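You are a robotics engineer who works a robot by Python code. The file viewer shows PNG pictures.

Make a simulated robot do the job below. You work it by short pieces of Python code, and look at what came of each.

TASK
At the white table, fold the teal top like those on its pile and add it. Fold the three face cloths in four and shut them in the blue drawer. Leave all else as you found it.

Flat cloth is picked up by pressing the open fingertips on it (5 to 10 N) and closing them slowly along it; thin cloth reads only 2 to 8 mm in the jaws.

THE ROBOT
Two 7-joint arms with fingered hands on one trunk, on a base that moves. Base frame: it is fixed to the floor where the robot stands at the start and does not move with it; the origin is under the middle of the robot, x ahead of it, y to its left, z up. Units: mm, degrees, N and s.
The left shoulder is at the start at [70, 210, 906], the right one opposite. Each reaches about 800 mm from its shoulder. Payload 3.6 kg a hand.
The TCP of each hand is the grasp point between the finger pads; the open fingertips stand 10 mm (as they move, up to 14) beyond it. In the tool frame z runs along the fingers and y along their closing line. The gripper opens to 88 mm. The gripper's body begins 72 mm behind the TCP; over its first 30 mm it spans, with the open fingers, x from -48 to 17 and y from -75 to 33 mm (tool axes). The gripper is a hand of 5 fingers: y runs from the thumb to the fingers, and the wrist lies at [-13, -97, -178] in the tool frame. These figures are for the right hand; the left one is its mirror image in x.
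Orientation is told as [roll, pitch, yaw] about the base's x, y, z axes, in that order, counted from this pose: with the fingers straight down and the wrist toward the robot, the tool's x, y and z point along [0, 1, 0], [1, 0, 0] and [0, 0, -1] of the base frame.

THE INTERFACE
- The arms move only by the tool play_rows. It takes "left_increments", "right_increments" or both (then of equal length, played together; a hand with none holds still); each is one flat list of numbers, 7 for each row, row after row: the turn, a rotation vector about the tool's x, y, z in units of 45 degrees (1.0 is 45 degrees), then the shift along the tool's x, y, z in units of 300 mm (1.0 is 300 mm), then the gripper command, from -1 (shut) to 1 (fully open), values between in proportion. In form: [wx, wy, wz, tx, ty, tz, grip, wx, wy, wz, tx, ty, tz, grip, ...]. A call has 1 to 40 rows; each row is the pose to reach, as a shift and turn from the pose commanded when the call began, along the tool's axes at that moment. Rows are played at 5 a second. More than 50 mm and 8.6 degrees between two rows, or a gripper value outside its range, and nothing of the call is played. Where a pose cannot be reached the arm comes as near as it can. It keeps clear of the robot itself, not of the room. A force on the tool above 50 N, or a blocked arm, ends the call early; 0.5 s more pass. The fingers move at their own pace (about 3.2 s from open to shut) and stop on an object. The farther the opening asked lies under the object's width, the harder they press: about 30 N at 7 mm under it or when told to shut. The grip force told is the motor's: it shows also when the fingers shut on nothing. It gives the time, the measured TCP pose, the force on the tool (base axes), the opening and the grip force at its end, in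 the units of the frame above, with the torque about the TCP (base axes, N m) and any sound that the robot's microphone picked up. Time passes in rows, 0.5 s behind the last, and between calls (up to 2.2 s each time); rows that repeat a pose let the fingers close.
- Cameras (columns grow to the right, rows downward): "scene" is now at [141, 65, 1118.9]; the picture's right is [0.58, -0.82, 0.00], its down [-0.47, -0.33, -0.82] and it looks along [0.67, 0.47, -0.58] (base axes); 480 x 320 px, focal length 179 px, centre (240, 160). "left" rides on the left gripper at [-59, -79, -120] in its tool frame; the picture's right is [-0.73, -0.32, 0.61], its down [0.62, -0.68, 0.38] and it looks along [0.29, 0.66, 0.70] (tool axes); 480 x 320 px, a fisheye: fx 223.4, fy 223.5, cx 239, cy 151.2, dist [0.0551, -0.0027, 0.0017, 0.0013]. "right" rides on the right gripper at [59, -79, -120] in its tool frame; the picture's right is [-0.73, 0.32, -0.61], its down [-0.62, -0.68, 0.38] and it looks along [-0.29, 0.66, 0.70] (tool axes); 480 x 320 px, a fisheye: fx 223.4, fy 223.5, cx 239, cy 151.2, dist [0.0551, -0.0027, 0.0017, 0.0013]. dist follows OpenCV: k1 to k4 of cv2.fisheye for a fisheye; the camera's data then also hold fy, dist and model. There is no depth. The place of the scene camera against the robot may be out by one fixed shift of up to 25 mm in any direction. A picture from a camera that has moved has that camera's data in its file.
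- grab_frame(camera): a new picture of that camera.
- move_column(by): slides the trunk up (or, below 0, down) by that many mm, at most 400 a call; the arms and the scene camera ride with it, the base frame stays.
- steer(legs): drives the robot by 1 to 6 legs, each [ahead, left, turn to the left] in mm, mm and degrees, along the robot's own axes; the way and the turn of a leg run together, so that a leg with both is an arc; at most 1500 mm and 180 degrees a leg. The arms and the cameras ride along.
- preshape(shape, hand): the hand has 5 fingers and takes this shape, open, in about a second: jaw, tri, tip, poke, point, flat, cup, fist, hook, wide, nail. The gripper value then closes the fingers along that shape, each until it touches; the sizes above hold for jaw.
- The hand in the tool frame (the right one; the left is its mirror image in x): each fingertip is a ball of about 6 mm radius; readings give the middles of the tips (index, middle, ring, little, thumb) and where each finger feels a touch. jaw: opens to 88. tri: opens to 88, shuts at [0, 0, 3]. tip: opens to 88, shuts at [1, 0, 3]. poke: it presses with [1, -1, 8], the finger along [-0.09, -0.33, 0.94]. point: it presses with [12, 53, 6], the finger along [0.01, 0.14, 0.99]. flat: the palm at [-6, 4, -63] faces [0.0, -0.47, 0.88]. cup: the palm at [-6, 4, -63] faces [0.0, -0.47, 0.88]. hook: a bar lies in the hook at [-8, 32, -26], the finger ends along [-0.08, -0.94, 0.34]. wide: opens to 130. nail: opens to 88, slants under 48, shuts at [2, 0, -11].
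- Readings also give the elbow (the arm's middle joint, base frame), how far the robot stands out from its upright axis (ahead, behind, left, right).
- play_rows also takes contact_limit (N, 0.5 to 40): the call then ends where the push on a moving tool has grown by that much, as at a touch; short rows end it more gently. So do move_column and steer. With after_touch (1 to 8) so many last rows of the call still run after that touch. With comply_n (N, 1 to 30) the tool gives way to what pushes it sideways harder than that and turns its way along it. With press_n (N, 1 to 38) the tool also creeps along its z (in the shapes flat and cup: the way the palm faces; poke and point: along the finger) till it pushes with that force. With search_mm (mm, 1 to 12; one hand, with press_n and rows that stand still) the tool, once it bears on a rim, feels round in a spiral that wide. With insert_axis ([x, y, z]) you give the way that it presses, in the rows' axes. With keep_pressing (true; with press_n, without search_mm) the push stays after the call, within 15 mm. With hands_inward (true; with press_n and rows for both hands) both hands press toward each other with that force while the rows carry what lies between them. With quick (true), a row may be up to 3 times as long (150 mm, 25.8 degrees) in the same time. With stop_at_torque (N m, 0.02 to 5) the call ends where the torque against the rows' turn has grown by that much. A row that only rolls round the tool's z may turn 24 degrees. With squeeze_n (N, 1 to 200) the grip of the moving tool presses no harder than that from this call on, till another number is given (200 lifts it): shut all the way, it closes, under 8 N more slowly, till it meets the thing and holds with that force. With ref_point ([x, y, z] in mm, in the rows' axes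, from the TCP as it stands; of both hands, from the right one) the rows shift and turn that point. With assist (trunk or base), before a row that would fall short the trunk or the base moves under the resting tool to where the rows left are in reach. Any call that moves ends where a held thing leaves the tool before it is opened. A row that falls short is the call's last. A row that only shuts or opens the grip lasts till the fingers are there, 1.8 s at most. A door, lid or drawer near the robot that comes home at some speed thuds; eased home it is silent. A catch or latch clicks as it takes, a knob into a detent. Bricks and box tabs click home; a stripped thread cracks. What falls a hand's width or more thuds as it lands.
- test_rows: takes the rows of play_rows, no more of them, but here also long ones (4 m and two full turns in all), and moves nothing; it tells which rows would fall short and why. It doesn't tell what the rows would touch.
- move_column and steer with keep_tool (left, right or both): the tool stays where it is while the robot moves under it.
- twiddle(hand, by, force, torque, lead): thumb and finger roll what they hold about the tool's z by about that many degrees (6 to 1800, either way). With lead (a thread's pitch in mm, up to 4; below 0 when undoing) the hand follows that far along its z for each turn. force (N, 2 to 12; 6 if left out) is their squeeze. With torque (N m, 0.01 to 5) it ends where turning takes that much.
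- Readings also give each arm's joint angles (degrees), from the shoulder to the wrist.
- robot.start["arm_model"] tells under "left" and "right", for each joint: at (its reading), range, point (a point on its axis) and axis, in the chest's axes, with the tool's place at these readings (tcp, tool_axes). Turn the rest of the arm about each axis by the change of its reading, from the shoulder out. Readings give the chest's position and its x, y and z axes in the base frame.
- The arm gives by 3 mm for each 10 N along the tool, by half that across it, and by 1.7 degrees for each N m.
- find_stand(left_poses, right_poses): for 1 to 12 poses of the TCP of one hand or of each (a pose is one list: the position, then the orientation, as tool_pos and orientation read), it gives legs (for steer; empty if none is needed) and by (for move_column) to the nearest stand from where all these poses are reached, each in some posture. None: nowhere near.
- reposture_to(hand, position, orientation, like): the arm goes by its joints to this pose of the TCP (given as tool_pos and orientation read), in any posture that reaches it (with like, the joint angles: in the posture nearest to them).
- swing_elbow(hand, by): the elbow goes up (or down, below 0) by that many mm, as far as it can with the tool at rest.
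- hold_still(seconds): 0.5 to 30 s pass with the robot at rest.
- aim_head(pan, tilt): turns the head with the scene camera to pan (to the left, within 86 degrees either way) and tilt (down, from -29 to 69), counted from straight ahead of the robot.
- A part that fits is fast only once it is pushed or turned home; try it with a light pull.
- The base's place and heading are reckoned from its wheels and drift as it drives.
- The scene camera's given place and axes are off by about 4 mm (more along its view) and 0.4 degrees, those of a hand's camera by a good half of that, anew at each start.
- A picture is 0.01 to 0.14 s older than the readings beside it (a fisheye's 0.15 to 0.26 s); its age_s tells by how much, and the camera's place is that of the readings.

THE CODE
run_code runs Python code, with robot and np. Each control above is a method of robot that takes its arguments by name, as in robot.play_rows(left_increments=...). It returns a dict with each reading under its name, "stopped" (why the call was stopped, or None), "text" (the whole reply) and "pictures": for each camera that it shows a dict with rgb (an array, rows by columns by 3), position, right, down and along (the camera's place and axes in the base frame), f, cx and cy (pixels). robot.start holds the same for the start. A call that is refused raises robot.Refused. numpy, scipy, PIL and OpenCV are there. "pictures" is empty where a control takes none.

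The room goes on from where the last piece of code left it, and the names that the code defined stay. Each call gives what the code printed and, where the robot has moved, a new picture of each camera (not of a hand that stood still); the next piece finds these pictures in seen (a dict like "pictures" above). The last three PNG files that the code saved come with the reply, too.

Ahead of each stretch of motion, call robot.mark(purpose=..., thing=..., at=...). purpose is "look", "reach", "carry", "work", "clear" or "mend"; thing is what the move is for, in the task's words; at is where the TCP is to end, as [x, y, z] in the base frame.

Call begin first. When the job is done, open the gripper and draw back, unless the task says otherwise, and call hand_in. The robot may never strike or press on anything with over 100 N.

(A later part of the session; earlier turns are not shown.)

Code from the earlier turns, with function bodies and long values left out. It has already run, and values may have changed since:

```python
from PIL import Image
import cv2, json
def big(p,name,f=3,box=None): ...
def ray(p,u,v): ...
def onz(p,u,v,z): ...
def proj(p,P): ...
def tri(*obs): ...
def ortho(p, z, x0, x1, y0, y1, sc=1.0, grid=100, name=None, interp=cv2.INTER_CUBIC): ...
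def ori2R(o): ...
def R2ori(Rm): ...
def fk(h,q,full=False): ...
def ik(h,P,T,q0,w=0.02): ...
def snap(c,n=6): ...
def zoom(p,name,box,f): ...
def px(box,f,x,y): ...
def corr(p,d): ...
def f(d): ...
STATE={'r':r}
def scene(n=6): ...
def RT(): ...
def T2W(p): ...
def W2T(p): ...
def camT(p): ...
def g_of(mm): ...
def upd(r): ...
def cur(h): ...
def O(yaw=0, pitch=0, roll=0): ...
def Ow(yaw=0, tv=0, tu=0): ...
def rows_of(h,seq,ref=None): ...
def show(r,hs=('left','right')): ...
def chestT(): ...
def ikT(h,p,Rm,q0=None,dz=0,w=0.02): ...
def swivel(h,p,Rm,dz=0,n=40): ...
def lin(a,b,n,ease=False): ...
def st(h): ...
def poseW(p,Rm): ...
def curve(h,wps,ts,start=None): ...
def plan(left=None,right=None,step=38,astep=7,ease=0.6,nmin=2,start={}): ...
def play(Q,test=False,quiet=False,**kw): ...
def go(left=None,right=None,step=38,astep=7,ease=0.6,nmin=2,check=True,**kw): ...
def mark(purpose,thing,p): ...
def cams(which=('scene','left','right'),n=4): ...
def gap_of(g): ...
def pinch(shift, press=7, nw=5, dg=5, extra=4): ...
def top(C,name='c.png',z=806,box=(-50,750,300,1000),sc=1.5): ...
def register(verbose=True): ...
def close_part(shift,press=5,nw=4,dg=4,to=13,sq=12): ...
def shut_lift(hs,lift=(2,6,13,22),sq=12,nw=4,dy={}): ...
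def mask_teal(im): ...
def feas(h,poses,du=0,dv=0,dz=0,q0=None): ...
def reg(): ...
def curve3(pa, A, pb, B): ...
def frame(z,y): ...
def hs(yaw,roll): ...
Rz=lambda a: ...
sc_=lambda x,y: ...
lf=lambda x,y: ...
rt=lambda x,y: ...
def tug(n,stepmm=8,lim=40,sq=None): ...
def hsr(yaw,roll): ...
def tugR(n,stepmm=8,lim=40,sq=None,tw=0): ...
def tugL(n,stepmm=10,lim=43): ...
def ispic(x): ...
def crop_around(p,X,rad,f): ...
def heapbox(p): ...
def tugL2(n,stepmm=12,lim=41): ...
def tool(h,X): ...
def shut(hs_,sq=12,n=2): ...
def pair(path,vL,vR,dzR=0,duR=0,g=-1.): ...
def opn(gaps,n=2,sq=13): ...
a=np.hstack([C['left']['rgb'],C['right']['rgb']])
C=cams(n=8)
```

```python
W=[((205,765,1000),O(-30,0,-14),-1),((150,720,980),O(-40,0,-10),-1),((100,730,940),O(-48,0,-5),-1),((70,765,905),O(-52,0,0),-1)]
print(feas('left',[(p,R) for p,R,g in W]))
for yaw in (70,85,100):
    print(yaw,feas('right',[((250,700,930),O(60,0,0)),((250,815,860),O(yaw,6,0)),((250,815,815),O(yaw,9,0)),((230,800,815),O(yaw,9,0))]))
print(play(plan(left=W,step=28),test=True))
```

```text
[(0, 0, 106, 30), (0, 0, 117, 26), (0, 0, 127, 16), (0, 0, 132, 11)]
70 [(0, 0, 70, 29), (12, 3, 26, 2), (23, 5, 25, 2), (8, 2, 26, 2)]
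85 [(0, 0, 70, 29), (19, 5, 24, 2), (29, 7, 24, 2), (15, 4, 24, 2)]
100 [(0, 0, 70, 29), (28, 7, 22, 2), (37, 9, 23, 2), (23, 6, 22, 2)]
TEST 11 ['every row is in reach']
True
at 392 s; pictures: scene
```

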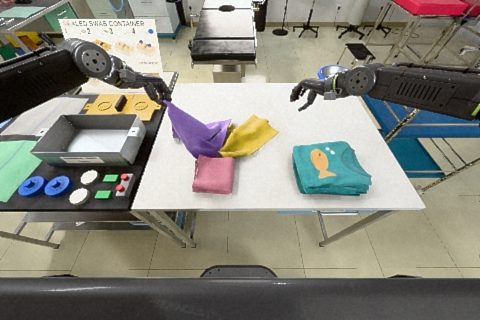

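```python
path=[(196,1090,38,0,1),(160,1060,38,0,1),(110,1015,38,3,1),(62,965,38,8,1),(35,930,38,10,1),(62,935,30,10,1),(165,850,12,10,0)]
Lw,Rw=pair(path,738,509)
for dv in (70,100,130):
    print('dv',dv,feas('left',[(p,R) for p,R,g in W],dv=dv))
    for yaw in (70,90):
        print('  ',yaw,feas('right',[((250,700,930),O(60,0,0)),((250,815,860),O(yaw,6,0)),((250,815,815),O(yaw,9,0)),((270,835,815),O(yaw,9,0))],dv=dv))
    print('  ',feas('left',[(p,R) for p,R,g in Lw],dv=dv),'\n  ',feas('right',[(p,R) for p,R,g in Rw],dv=dv))
    print('  ',feas('left',[((120,600,930),O(-60,0,0)),((120,505,818),O(-86,9,0)),((116,628,930),O(-86,-17,0)),((120,718,870),O(-86,-38,0))],dv=dv))
```

```text
dv 70 [(0, 0, 106, 29), (0, 0, 116, 27), (0, 0, 125, 18), (0, 0, 132, 11)]
   70 [(0, 0, 79, 34), (0, 0, 41, 14), (0, 0, 23, 5), (14, 3, 16, 2)]
   90 [(0, 0, 79, 34), (1, 0, 12, 2), (9, 2, 13, 2), (24, 6, 15, 2)]
   [(0, 0, 116, 27), (0, 0, 125, 18), (0, 0, 134, 9), (0, 0, 139, 4), (0, 0, 141, 2), (0, 0, 137, 6), (0, 0, 108, 19)] 
   [(0, 0, 114, 29), (0, 0, 122, 21), (0, 0, 131, 12), (0, 0, 137, 6), (0, 0, 139, 4), (0, 0, 136, 7), (0, 0, 110, 25)]
   [(0, 0, 108, 26), (0, 0, 70, 20), (0, 0, 106, 37), (0, 0, 96, 33)]
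dv 100 [(0, 0, 105, 28), (0, 0, 114, 27), (0, 0, 124, 19), (0, 0, 131, 12)]
   70 [(0, 0, 82, 34), (0, 0, 50, 20), (0, 0, 38, 14), (5, 1, 12, 2)]
   90 [(0, 0, 82, 34), (0, 0, 33, 14), (2, 1, 11, 3), (16, 4, 11, 2)]
   [(0, 0, 115, 26), (0, 0, 124, 19), (0, 0, 133, 10), (0, 0, 139, 4), (0, 0, 140, 3), (0, 0, 136, 7), (0, 0, 106, 16)] 
   [(0, 0, 112, 31), (0, 0, 120, 23), (0, 0, 129, 14), (0, 0, 135, 8), (0, 0, 136, 7), (0, 0, 134, 9), (0, 0, 110, 25)]
   [(0, 0, 104, 26), (0, 0, 62, 14), (0, 0, 103, 38), (0, 0, 96, 35)]
dv 130 [(0, 0, 104, 27), (0, 0, 112, 25), (0, 0, 121, 22), (0, 0, 129, 14)]
   70 [(0, 0, 84, 34), (0, 0, 56, 26), (0, 0, 47, 21), (0, 0, 24, 10)]
   90 [(0, 0, 84, 34), (0, 0, 43, 21), (0, 0, 30, 15), (9, 2, 11, 4)]
   [(0, 0, 114, 23), (0, 0, 123, 20), (0, 0, 132, 11), (0, 0, 137, 6), (0, 0, 139, 4), (0, 0, 134, 9), (0, 0, 103, 14)] 
   [(0, 0, 109, 34), (0, 0, 118, 25), (0, 0, 127, 16), (0, 0, 132, 11), (0, 0, 134, 9), (0, 0, 132, 11), (0, 0, 109, 27)]
   [(0, 0, 100, 26), (0, 0, 53, 7), (0, 0, 100, 37), (0, 0, 95, 36)]
at 392 s; pictures: none, as the robot has not moved
```

```python
mark('work','purple face cloth',(95,780,960))
r=go(left=[((190,755,1000),O(-30,0,-12),-1),((95,670,960),O(-42,0,-6),-1)],step=30)
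r=upd(robot.steer(legs=[[0,110,0]]));reg();show(r)
C=cams(n=6)
zoom(C['scene'],'s.png',(180,70,340,220),6)
a=np.hstack([C['left']['rgb'],C['right']['rgb']]);Image.fromarray(cv2.resize(a,None,fx=1.8,fy=1.8,interpolation=cv2.INTER_CUBIC)).save('h.png')
```

```text
TEST 8 ['every row is in reach']
l [ 94.4 670.1 959.5] [ -5.9  -0.2 -42.1] F [ 0.9  0.4 -0.4] gap 9.2 13.7 q [84, 52, -93, 130, 60, -54, 46]
t 393.9 chest z 1185.6 left joints allow a turn about the tool's z of: [140.0, -160.0]
{'front': (39, np.float64(3.2)), 'back': (19, np.float64(6.3)), 'left': (23, np.float64(-0.8)), 'right': (34, np.float64(5.4))}
shift [-4.  -2.5] -0.22
chest [-323.7  719.  1185.6]
l [ 95.1 784.9 959.2] [ -6.   -0.2 -41.9] F [-0.4 -1.  -0.6] gap 9.2 13.0 q [84, 52, -93, 130, 60, -54, 46]
r [293.3 525.9 975.3] [ 12.2 -14.   28.1] F [ 0.8 -0.1 -1.4] gap 28.3 0.1 q [96, 53, -111, 90, 105, -22, 2]
t 395.6 chest z 1185.6
at 396 s; pictures: scene, right, left, s.png, h.png
```

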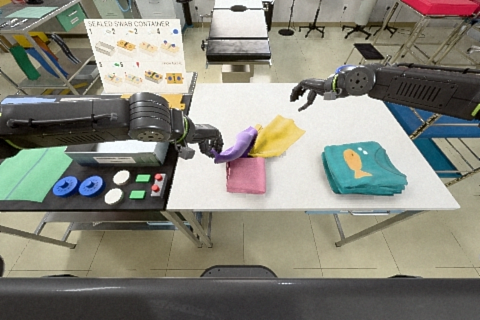

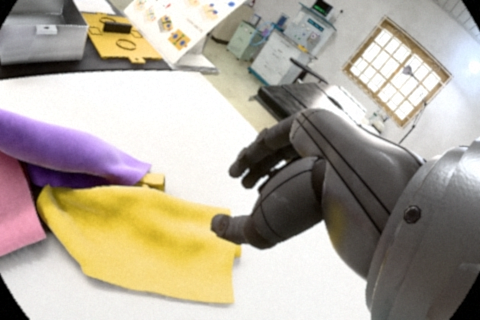

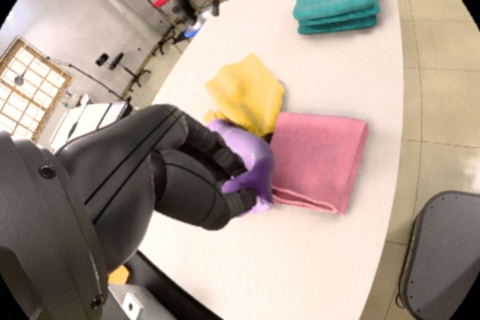

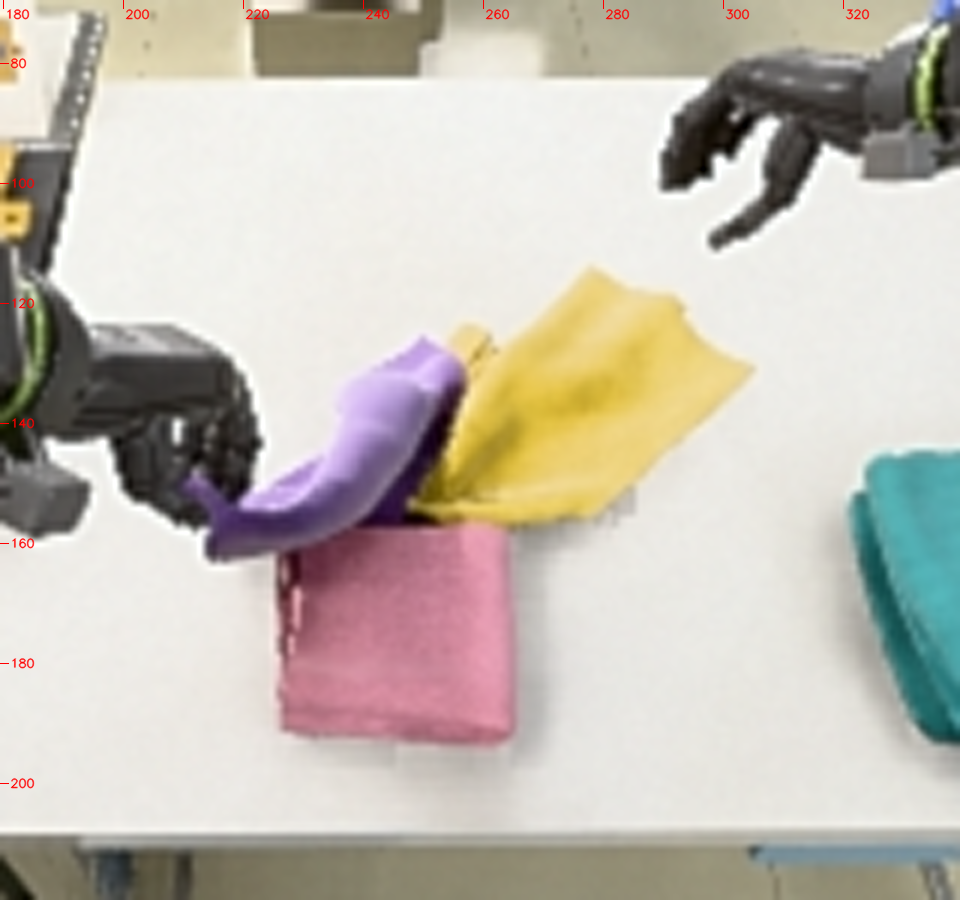

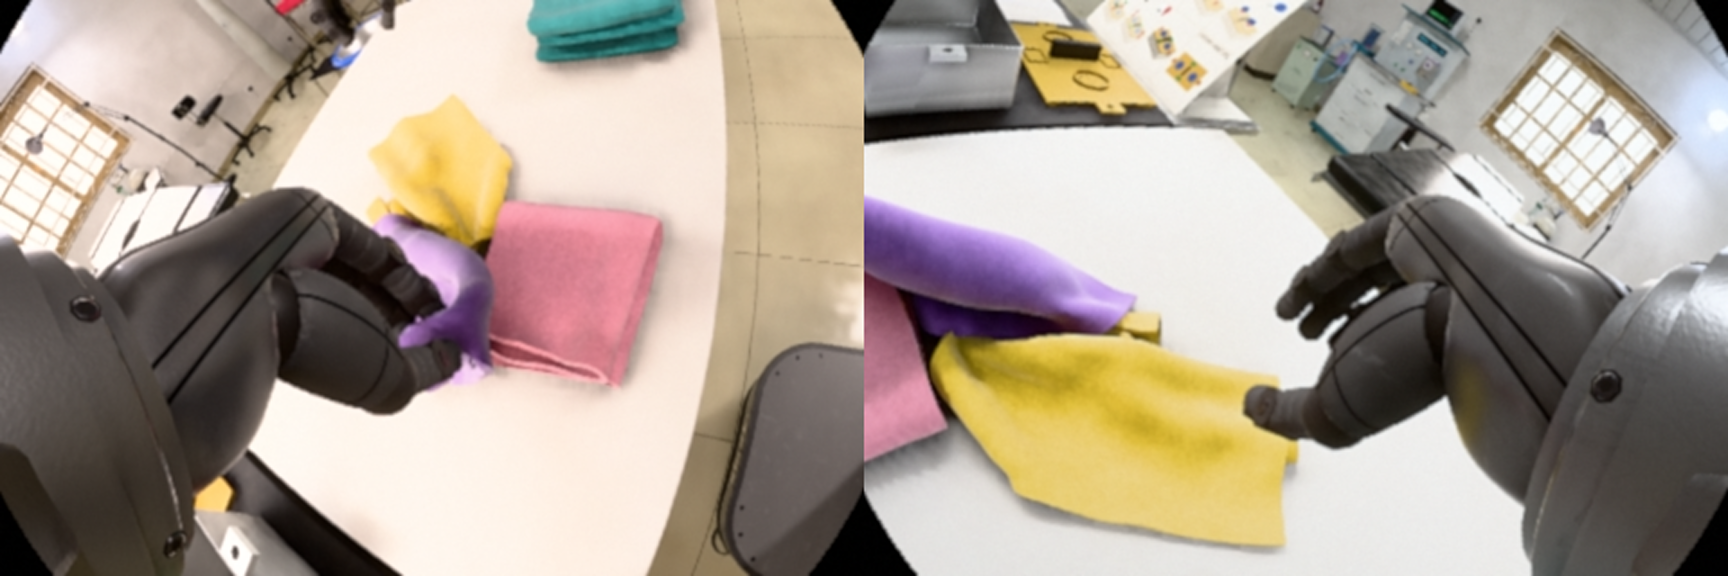

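```python
C=cams(n=8)
zoom(C['left'],'a.png',(190,100,330,240),6)
zoom(C['scene'],'s.png',(200,110,280,180),10)
print(onz(C['left'],250,213,803),onz(C['left'],270,208,803))
print(tri((C['right'],151,163),(C['scene'],249.5,125.3)))
```

```text
[185.9 786.5 803. ] [157.4 770.5 803. ]
(array([365.1, 666.6, 809.9]), [0.9, 0.9])
at 396 s; pictures: a.png, s.png
```

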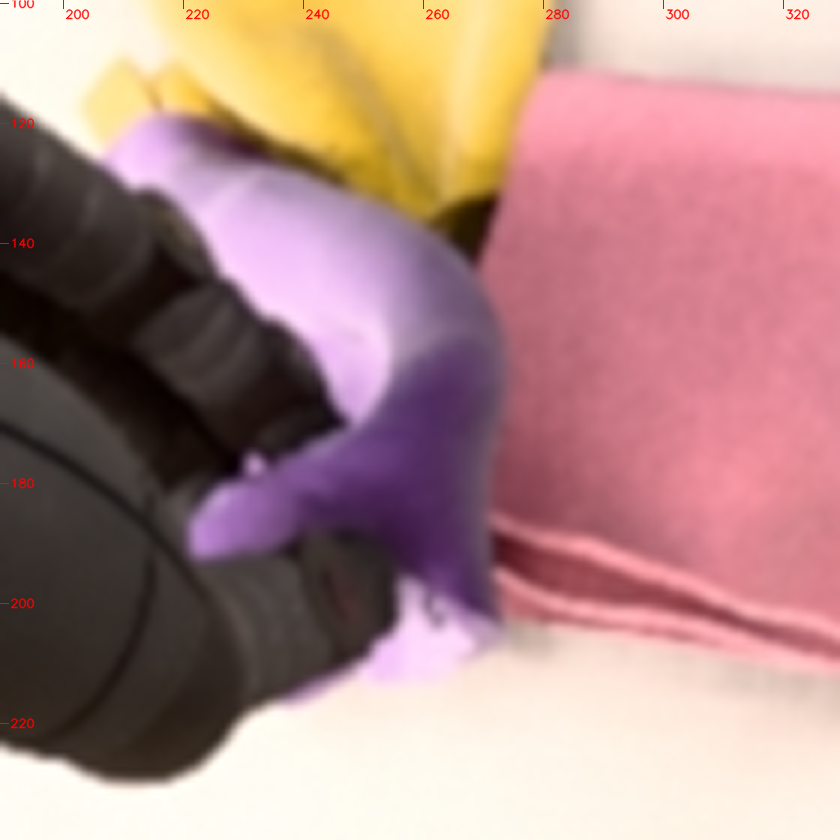

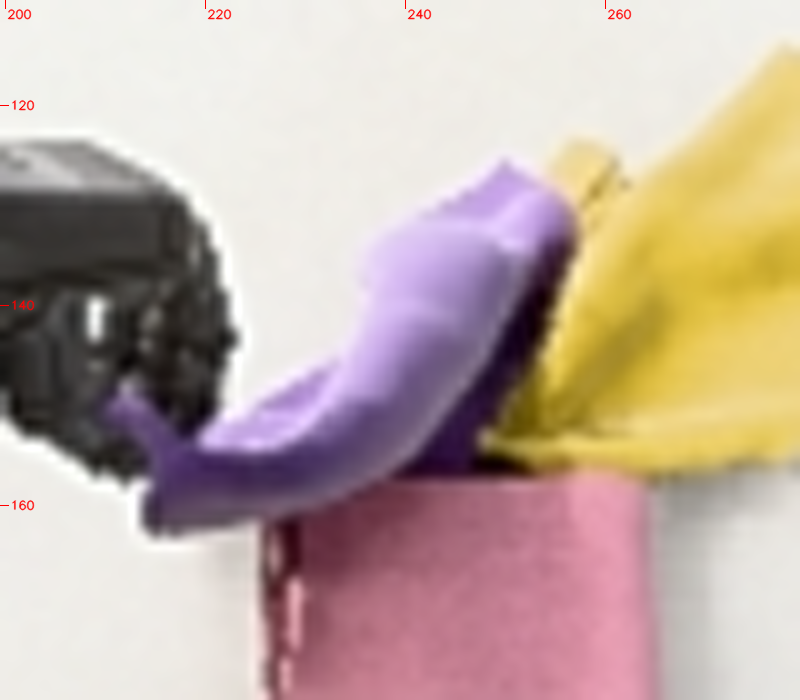

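```python
mark('reach','purple face cloth',(230,790,815))
r=go(left=[((70,770,925),O(-46,0,-3),-1),((52,752,890),O(-50,0,0),-1)],
     right=[((305,640,970),O(48,-6,6),g_of(36)),((300,750,940),O(66,0,0),g_of(44))],step=32)
C=cams(n=6)
zoom(C['scene'],'s.png',(180,70,340,220),6)
a=np.hstack([C['left']['rgb'],C['right']['rgb']]);Image.fromarray(cv2.resize(a,None,fx=1.8,fy=1.8,interpolation=cv2.INTER_CUBIC)).save('h.png')
```

```text
TEST 8 ['every row is in reach']
l [ 51.7 751.5 890.1] [ -0.3  -0.1 -49.9] F [ 0.9  0.3 -1.3] gap 9.2 13.3 q [74, 44, -99, 133, 40, -57, 51]
r [300.4 748.5 939.7] [-0.  -0.1 65.7] F [ 0.3 -0.1 -1.2] gap 43.4 0.1 q [89, 12, -103, 59, 113, -44, -28]
t 398.6 chest z 1184.0 left joints allow a turn about the tool's z of: [210.0, -30.0] | right joints allow a turn about the tool's z of: [120.0, -30.0]
at 399 s; pictures: scene, right, left, s.png, h.png
```

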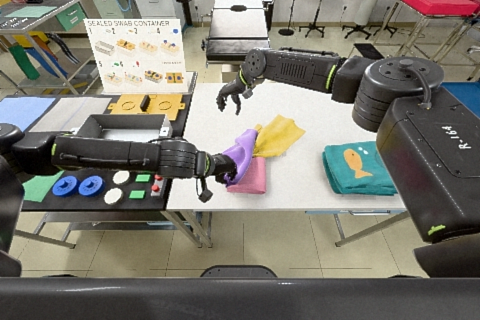

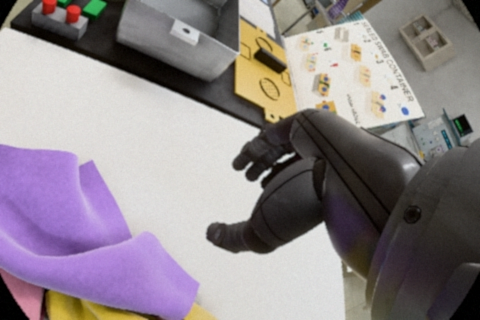

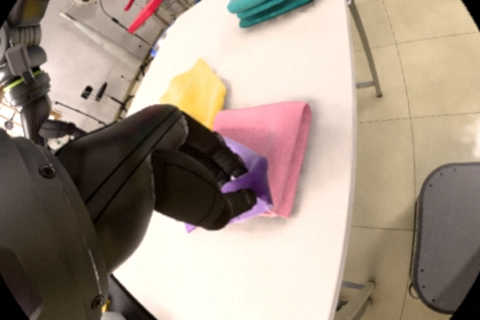

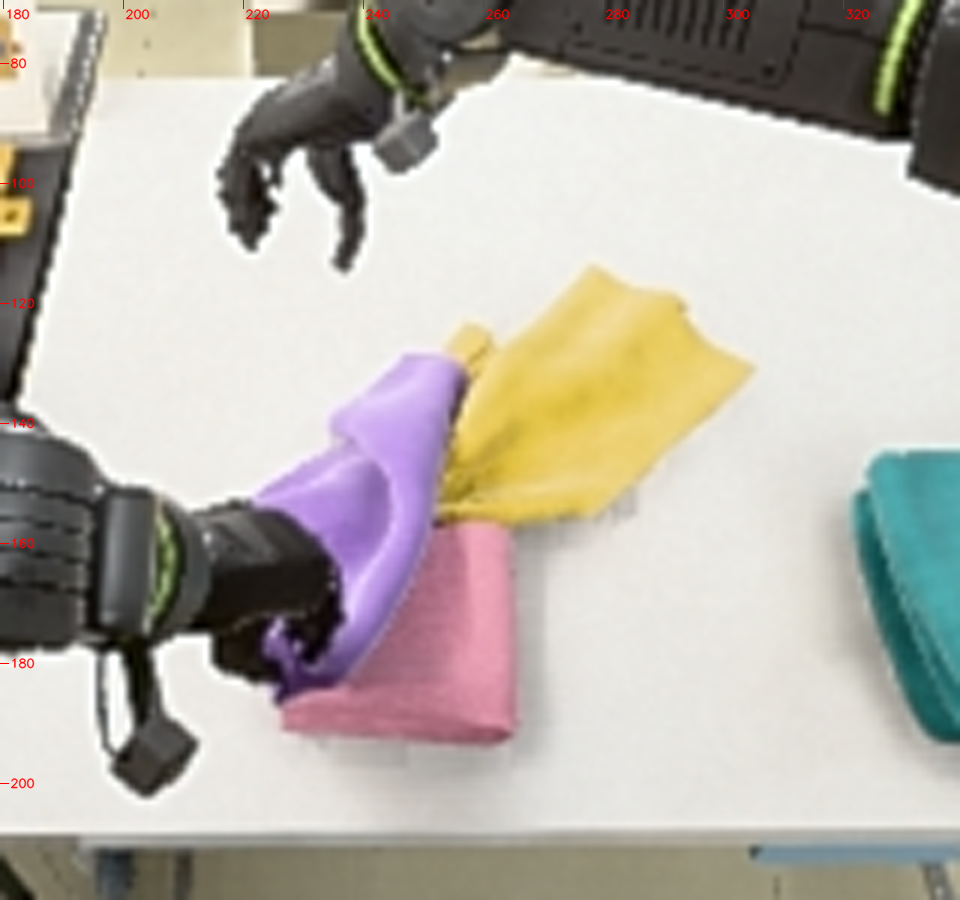

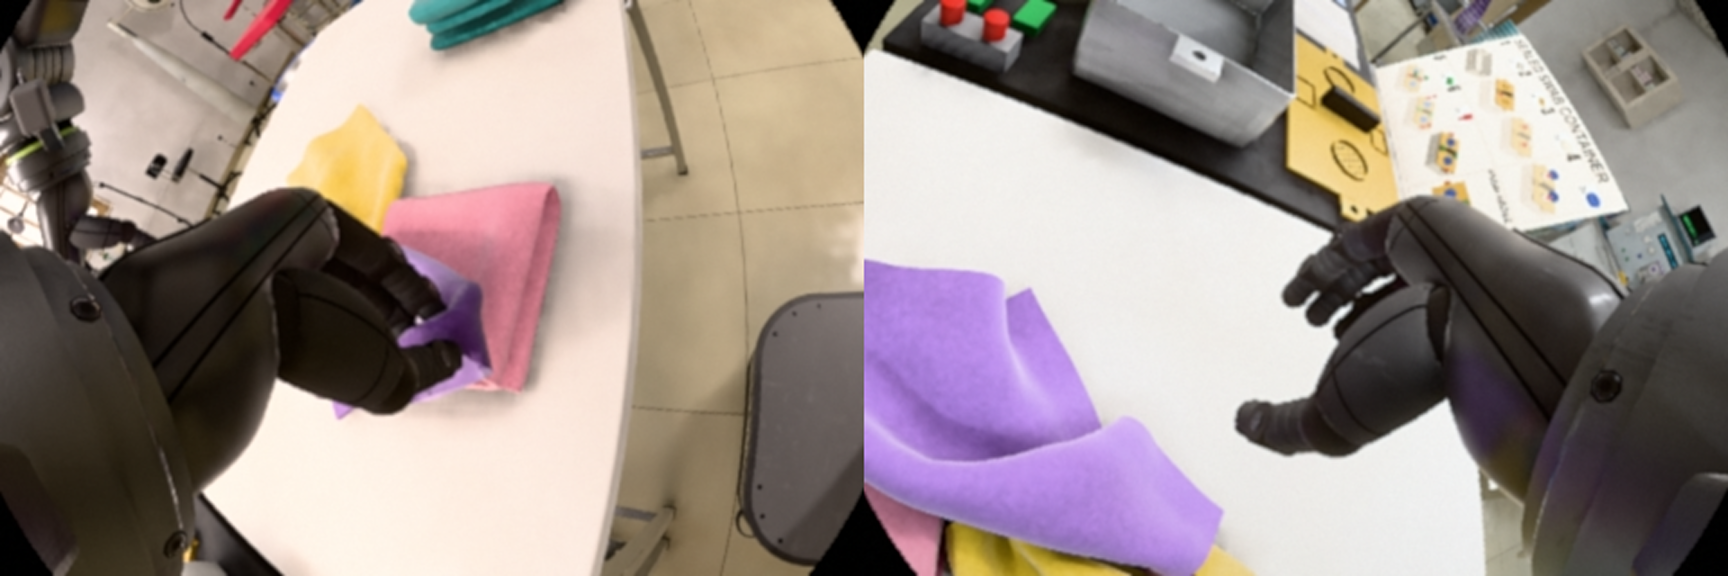

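```python
C=cams(n=10)
zoom(C['right'],'a.png',(0,120,200,300),5)
zoom(C['left'],'b.png',(165,170,295,260),7)
print(tri((C['right'],92.5,160),(C['left'],188,232)))
ortho(C['right'],803,80,380,640,880,3.5,grid=20,name='c.png');
```

```text
(array([205.1, 798.8, 802.3]), [1.1, 1.1])
at 399 s; pictures: a.png, b.png, c.png
```

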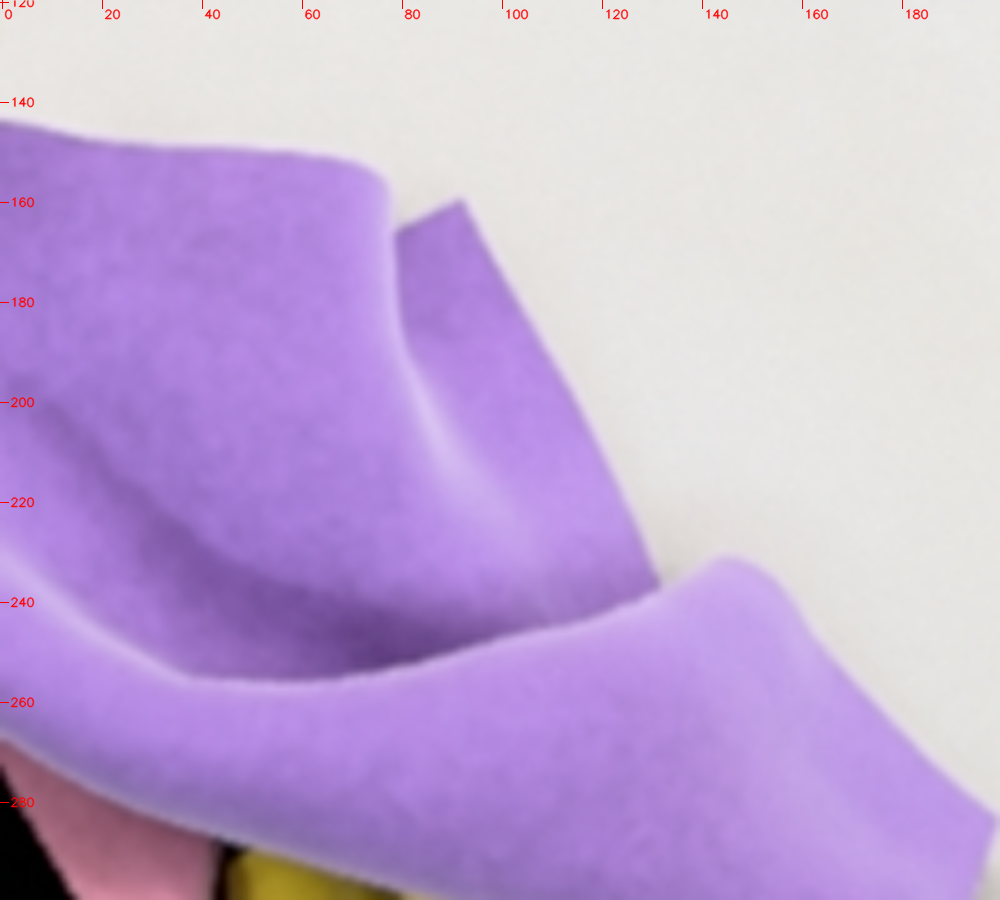

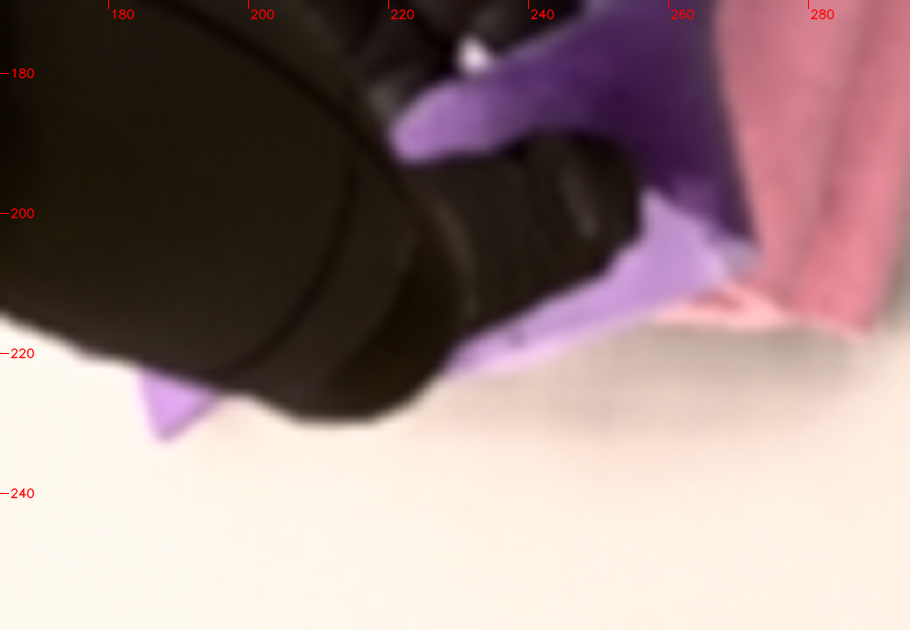

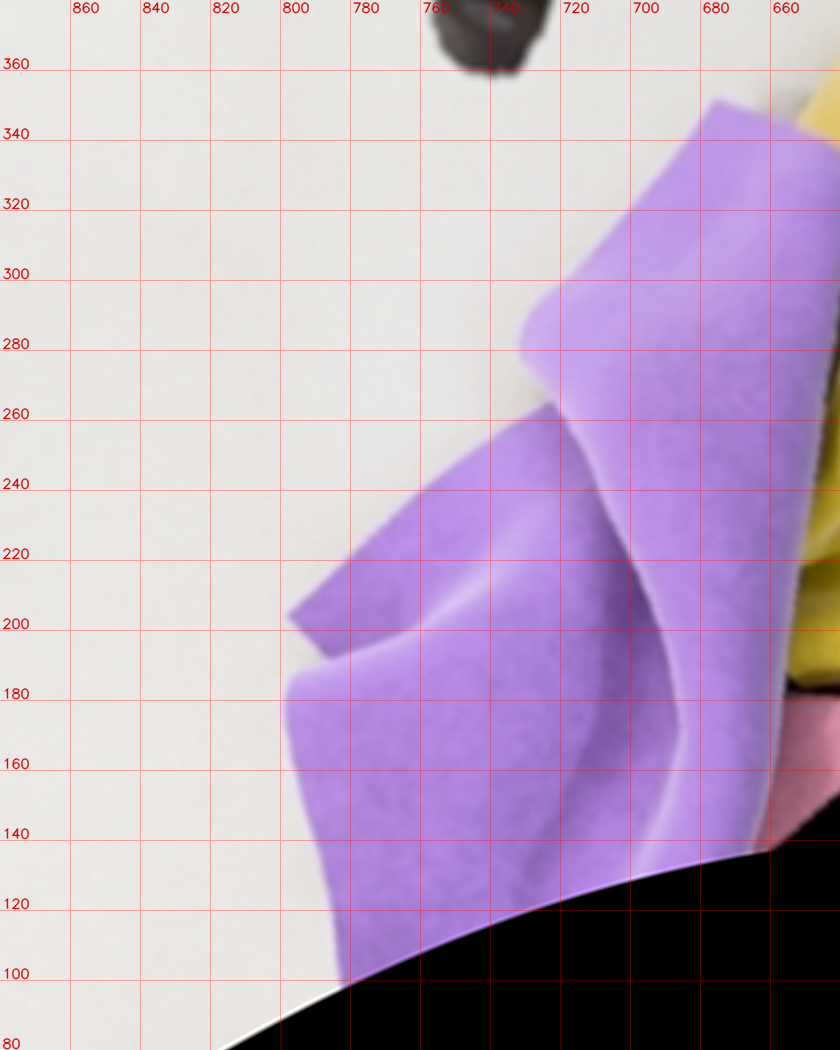

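```python
r=STATE['r'];print(W2T(r['left_elbow']),W2T(r['right_elbow']))
```

```text
[ -28.7 1122.6 1113. ] [  48.   468.9 1174. ]
at 399 s; pictures: none, as the robot has not moved
```

```python
def body(h,p,Rm,q0=None):
    q,e,an=ikT(h,p,Rm,q0);c,A=chestT();P,T,pts=fk(h,q,True);pts=pts@A.T+c
    s=1 if h=='right' else -1
    S=[(np.array(p)+Rm@np.array([s*x,y,z]),rad) for x,y,z,rad in [(0,20,-10,18),(-25,20,-20,18),(0,-22,-10,12),(0,25,-60,22),(-30,25,-60,22),(0,-45,-60,20),(-5,0,-100,30),(-30,0,-100,26),(-10,-45,-115,40),(-13,-70,-145,38),(-13,-97,-178,48),(59,-79,-120,24)]]
    el=pts[3];wr=np.array(p)+Rm@np.array([-13*s,-97,-178])
    for t in np.linspace(.12,1,8): S.append((wr+(el-wr)*t,50))
    return S,q,e,el
def clear(pl,Rl,pr,Rr):
    a,ql,e1,el=body('left',pl,Rl);b,qr,e2,er=body('right',pr,Rr)
    d=min((np.linalg.norm(x-y)-r1-r2,i,j) for i,(x,r1) in enumerate(a) for j,(y,r2) in enumerate(b))
    return round(d[0]),d[1:],round(e1),round(e2),ql.round().astype(int).tolist(),qr.round().astype(int).tolist(),er.round()
for pl,Rl in [((15,690,875),O(-60,-30,0)),((15,690,875),O(-85,-35,0)),((0,720,870),O(-70,-35,0)),((-10,740,865),O(-75,-40,0)),((-20,720,860),O(-75,-45,0))]:
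    for Rr in (O(5,0,0),O(20,0,0),O(15,0,-12)):
        print(pl,clear(pl,Rl,(205,779,811),Rr))
```

```text
(15, 690, 875) (15, (4, 12), 0, 0, [42, 48, -88, 133, -6, -32, 55], [68, 9, -97, 84, 31, -70, 85], array([  28.,  487., 1062.]))
(15, 690, 875) (19, (4, 12), 0, 0, [42, 48, -88, 133, -6, -32, 55], [65, 13, -93, 86, 31, -62, 67], array([  20.,  465., 1051.]))
(15, 690, 875) (13, (7, 12), 0, 0, [42, 48, -88, 133, -6, -32, 55], [73, 5, -105, 81, 34, -71, 76], array([  37.,  510., 1085.]))
(15, 690, 875) (1, (7, 12), 0, 0, [35, 47, -72, 120, 94, -22, -50], [68, 9, -97, 84, 31, -70, 85], array([  28.,  487., 1062.]))
(15, 690, 875) (12, (7, 10), 0, 0, [35, 47, -72, 120, 94, -22, -50], [65, 13, -93, 86, 31, -62, 67], array([  20.,  465., 1051.]))
(15, 690, 875) (-5, (7, 12), 0, 0, [35, 47, -72, 120, 94, -22, -50], [73, 5, -105, 81, 34, -71, 76], array([  37.,  510., 1085.]))
(0, 720, 870) (29, (4, 12), 0, 0, [36, 56, -83, 130, 7, -11, 37], [68, 9, -97, 84, 31, -70, 85], array([  28.,  487., 1062.]))
(0, 720, 870) (40, (4, 10), 0, 0, [36, 56, -83, 130, 7, -11, 37], [65, 13, -93, 86, 31, -62, 67], array([  20.,  465., 1051.]))
(0, 720, 870) (27, (4, 12), 0, 0, [36, 56, -83, 130, 7, -11, 37], [73, 5, -105, 81, 34, -71, 76], array([  37.,  510., 1085.]))
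(-10, 740, 865) (44, (4, 10), 0, 0, [38, 60, -87, 126, 19, 5, 23], [68, 9, -97, 84, 31, -70, 85], array([  28.,  487., 1062.]))
(-10, 740, 865) (56, (4, 10), 0, 0, [38, 60, -87, 126, 19, 5, 23], [65, 13, -93, 86, 31, -62, 67], array([  20.,  465., 1051.]))
(-10, 740, 865) (40, (4, 10), 0, 0, [38, 60, -87, 126, 19, 5, 23], [73, 5, -105, 81, 34, -71, 76], array([  37.,  510., 1085.]))
(-20, 720, 860) (55, (4, 12), 0, 0, [29, 57, -81, 124, 20, 8, 17], [68, 9, -97, 84, 31, -70, 85], array([  28.,  487., 1062.]))
(-20, 720, 860) (66, (4, 10), 0, 0, [29, 57, -81, 124, 20, 8, 17], [65, 13, -93, 86, 31, -62, 67], array([  20.,  465., 1051.]))
(-20, 720, 860) (51, (4, 12), 0, 0, [29, 57, -81, 124, 20, 8, 17], [73, 5, -105, 81, 34, -71, 76], array([  37.,  510., 1085.]))
at 399 s; pictures: none, as the robot has not moved
```

```python
Lw=[((15,742,885),O(-60,-20,0),-1),((-3,735,878),O(-66,-32,0),-1)]
Rw=[((265,762,915),O(45,0,0),g_of(44)),((222,772,870),O(16,0,0),g_of(44))]
for a,b in zip(Lw,Rw): print(clear(a[0],a[1],b[0],b[1]))
r=go(left=Lw,right=Rw,step=24)
C=cams(n=8)
zoom(C['right'],'a.png',(60,90,300,300),4)
ortho(C['right'],803,100,340,660,880,4,grid=20,name='c.png');
```

```text
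(105, (4, 11), 0, 0, [57, 56, -97, 138, 12, -35, 50], [91, 15, -108, 78, 78, -38, 27], array([  48.,  452., 1177.]))
(80, (7, 11), 0, 0, [38, 59, -84, 135, 1, -17, 45], [75, 14, -95, 89, 40, -65, 71], array([  38.,  461., 1100.]))
TEST 9 ['every row is in reach']
l [ -2.1 734.1 877.2] [  0.4 -31.8 -66.6] F [-1.9 -1.   1.5] gap 6.7 13.2 q [44, 59, -91, 135, -7, -18, 54]
r [222.4 771.5 870.3] [-0.1  0.  16.2] F [ 0.7 -0.2 -0.5] gap 43.4 0.1 q [90, 10, -116, 89, 49, -53, 85]
t 401.7 chest z 1185.8 left joints allow a turn about the tool's z of: [180.0, -90.0] | right joints allow a turn about the tool's z of: [80.0, -30.0]
at 402 s; pictures: scene, right, left, a.png, c.png
```

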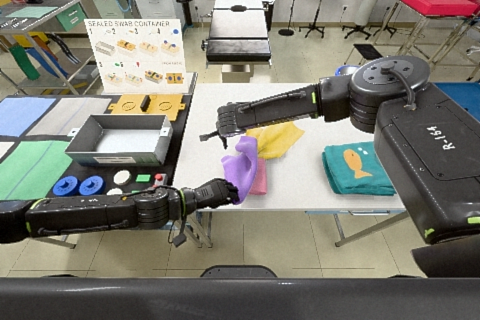

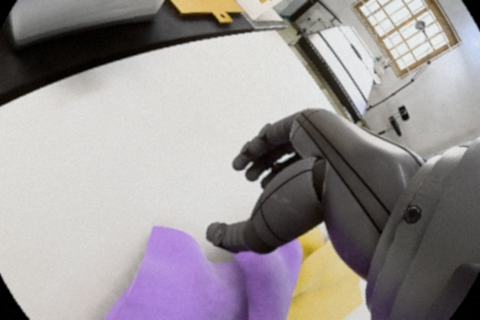

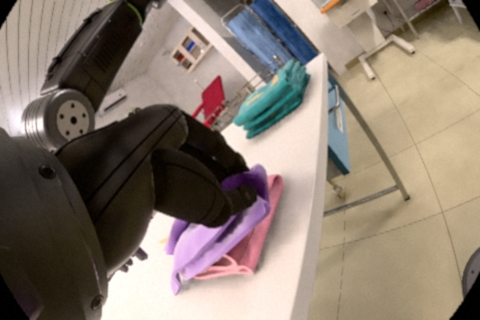

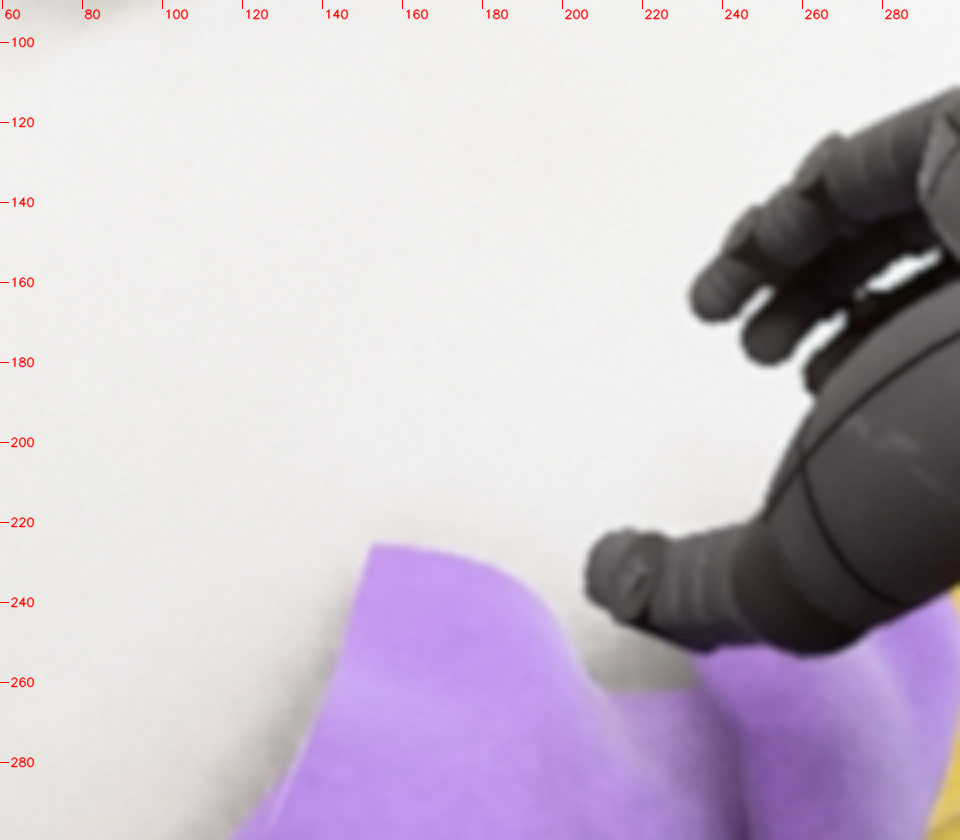

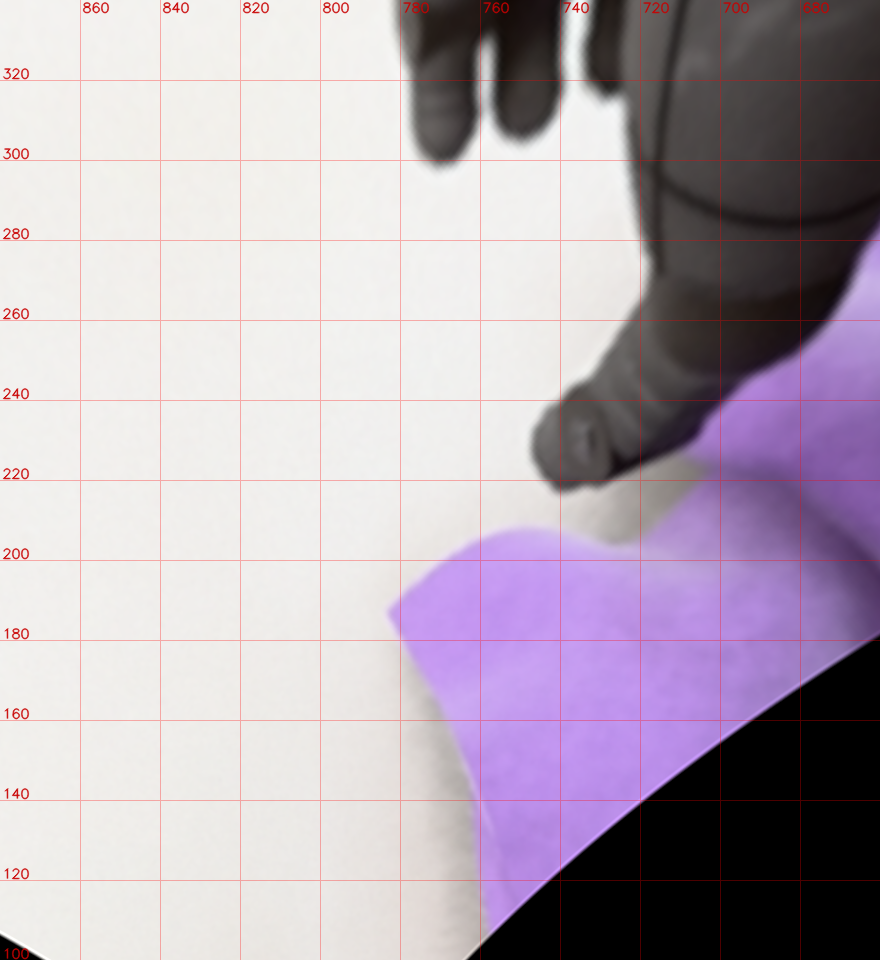

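```python
zoom(C['left'],'b.png',(150,150,300,310),6)
zoom(C['scene'],'s.png',(200,110,290,215),9)
print(tri((C['right'],152.5,226),(C['left'],175,294)))
print(STATE['r']['left_fingertips'],STATE['r'].get('left_touch'))
```

```text
(array([185.9, 784. , 805.7]), [0.7, 0.7])
[[-5.3, 11.7, 2.6], [9.1, 6.9, 1.5], [23.0, 4.7, 0.1], [36.1, 6.6, -10.1], [-2.0, -2.1, 0.0]] None
at 402 s; pictures: b.png, s.png
```

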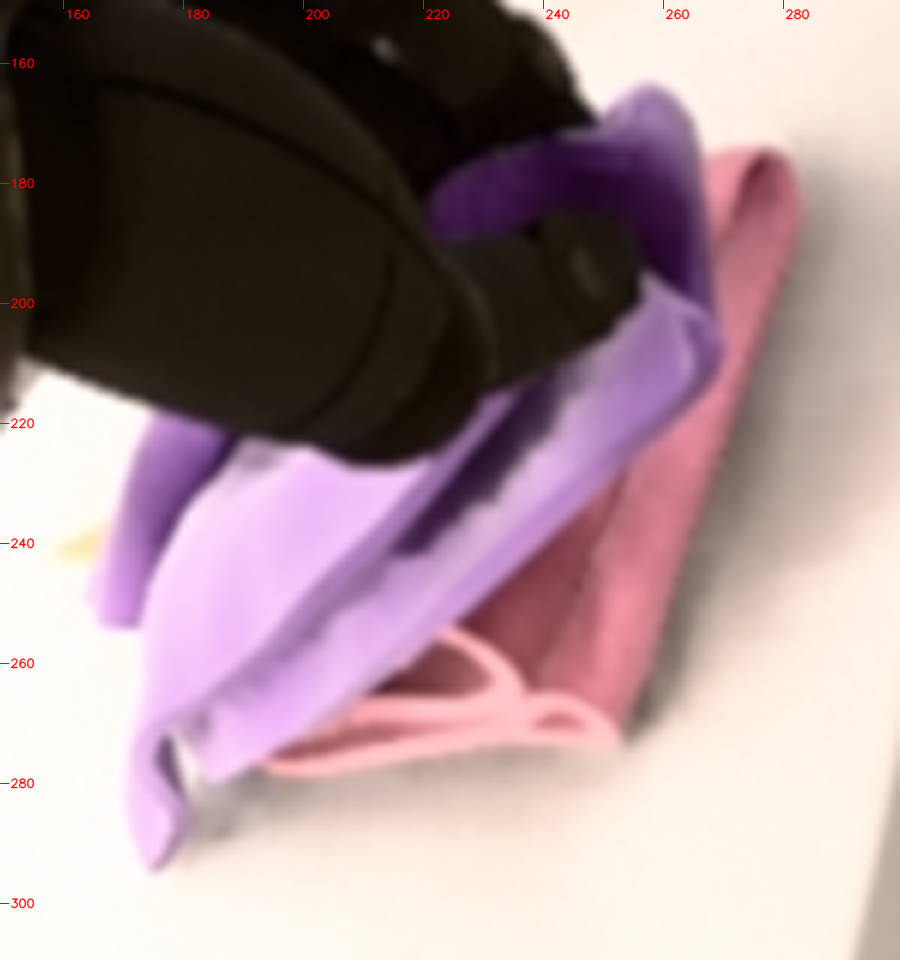

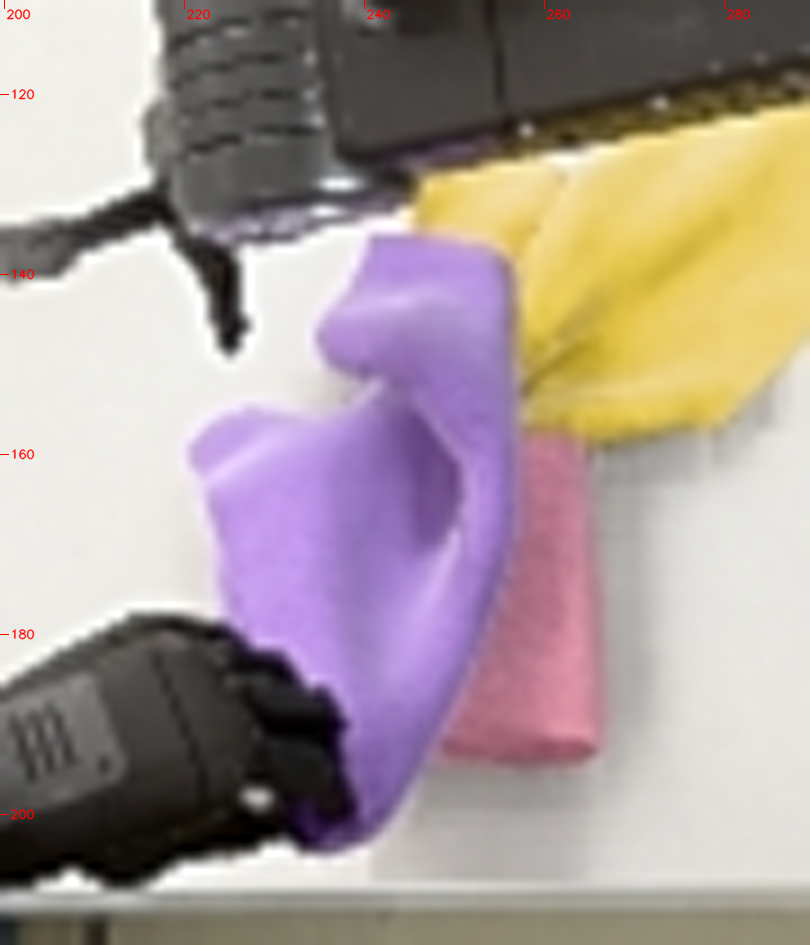

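```python
for x in curve3(C['right'],[(147,243),(143,259),(135,277),(127,292)],C['left'],[(175,294),(180,286),(177,274),(180,268),(190,261),(200,248),(215,234),(228,217)]): print('DA',x)
for x in curve3(C['right'],[(162,226),(172,227),(185,231),(195,240),(203,254),(211,262)],C['left'],[(175,294),(171,286),(171,277),(174,268),(174,254),(177,242),(185,229),(190,222)]): print('DB',x)
for x in curve3(C['right'],[(162,226),(172,227),(185,231),(195,240),(203,254),(211,262)],C['scene'],[(220.5,160),(222,157),(225,155.3),(228,154.7),(232,155.5),(236,155.8),(239,154.5),(242,152)]): print('DBs',x)
for x in curve3(C['right'],[(147,243),(143,259),(135,277),(127,292)],C['scene'],[(220.5,160),(222,164),(223.5,169),(224,174),(224.5,178)]): print('DAs',x)
```

```text
DA (array([171.5, 777.1, 811.3]), 0.0)
DA (array([158.8, 772.2, 821.7]), 0.1)
DA (array([144.4, 769.8, 833.3]), 0.0)
DA (array([133.5, 767.8, 838.2]), 0.0)
DB (array([190. , 778.9, 812.2]), 0.0)
DB (array([195.2, 772.8, 814.6]), 0.1)
DB (array([200.7, 763.3, 816.8]), 0.0)
DB (array([201.2, 752.4, 818.7]), 0.1)
DB (array([194.5, 742.5, 827.6]), 0.1)
DB (array([192.7, 734.9, 832.8]), 0.0)
DBs (array([190.4, 778.7, 810.7]), 0.1)
DBs (array([195. , 773. , 815.1]), 0.0)
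DBs (array([201.4, 762.8, 814.8]), 0.0)
DBs (array([202.7, 751.2, 815. ]), 0.0)
DBs (array([199.1, 737.8, 815.8]), 0.0)
DBs (array([200.6, 725.9, 812.4]), 0.1)
DAs (array([169.8, 778.2, 818.7]), 0.0)
DAs (array([155.9, 775.7, 838.8]), 0.0)
DAs (array([143.8, 771.4, 840.6]), 0.0)
DAs (array([133.5, 768.2, 839.8]), 0.0)
at 402 s; pictures: none, as the robot has not moved
```

```python
def byF(F,Rm,gap,h='right'):
    s=1 if h=='right' else -1
    return np.array(F,float)-Rm@np.array([-2*s,gap/2+5.5,3])
def thumb(p,Rm,gap): return np.array(p)+Rm@np.array([0,-gap/2-6.5,2])
for yaw,pit in ((30,30),(30,24),(36,30)):
    Rm=O(yaw,pit,0)
    K=[((216,783,826),52),((210,780,807.5),52),((192,770,808),30),((188,767,820),13)]
    P=[(byF(F,Rm,g),Rm) for F,g in K]
    print(yaw,pit,feas('right',P),[ (p.round(),thumb(p,Rm,g).round()) for (p,_),(F,g) in zip(P,K)])
    print(clear(*cur('left'),*P[1]))
```

```text
30 30 [(0, 0, 61, 12), (0, 0, 62, 13), (0, 0, 66, 14), (0, 0, 66, 13)] [(array([193., 772., 844.]), array([167., 757., 859.])), (array([187., 769., 826.]), array([161., 754., 840.])), (array([177., 764., 821.]), array([160., 754., 830.])), (array([179., 764., 829.]), array([169., 758., 833.]))]
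(98, (7, 11), 0, 0, [43, 59, -91, 134, -7, -17, 54], [78, 1, -103, 62, 82, -67, 34], array([  44.,  527., 1117.]))
30 24 [(0, 0, 70, 19), (0, 0, 70, 20), (0, 0, 74, 21), (0, 0, 74, 20)] [(array([191., 771., 842.]), array([165., 756., 853.])), (array([185., 768., 823.]), array([159., 753., 834.])), (array([176., 763., 819.]), array([158., 753., 826.])), (array([179., 764., 828.]), array([168., 758., 831.]))]
(82, (4, 11), 0, 0, [43, 59, -91, 134, -7, -17, 54], [81, 5, -108, 71, 78, -60, 42], array([  47.,  508., 1127.]))
36 30 [(0, 0, 61, 12), (0, 0, 61, 14), (0, 0, 65, 14), (0, 0, 65, 14)] [(array([194., 769., 844.]), array([170., 752., 859.])), (array([188., 766., 826.]), array([164., 749., 840.])), (array([178., 762., 821.]), array([162., 751., 830.])), (array([180., 763., 829.]), array([170., 756., 833.]))]
(93, (4, 11), 0, 0, [43, 59, -91, 134, -7, -17, 54], [78, 1, -103, 62, 82, -67, 27], array([  44.,  527., 1116.]))
at 402 s; pictures: none, as the robot has not moved
```

```python
Rm=O(30,30,0)
r=go(right=[(byF((222,785,828),Rm,52),O(27,24,0),g_of(52)),(byF((212,781,808.5),Rm,52),Rm,g_of(52))],step=18)
C=cams(('left','right'),n=6)
zoom(C['right'],'a.png',(120,110,320,290),5)
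zoom(C['left'],'b.png',(120,170,280,320),6);
```

```text
TEST 6 ['every row is in reach']
r [188.2 770.  826.5] [ 0.2 30.2 29.9] F [ 1.1 -0.2 -1.3] gap 50.4 0.1 q [83, 0, -112, 62, 90, -62, 34]
t 403.5 chest z 1186.4 right joints allow a turn about the tool's z of: [50.0, -50.0]
at 404 s; pictures: scene, right, a.png, b.png
```

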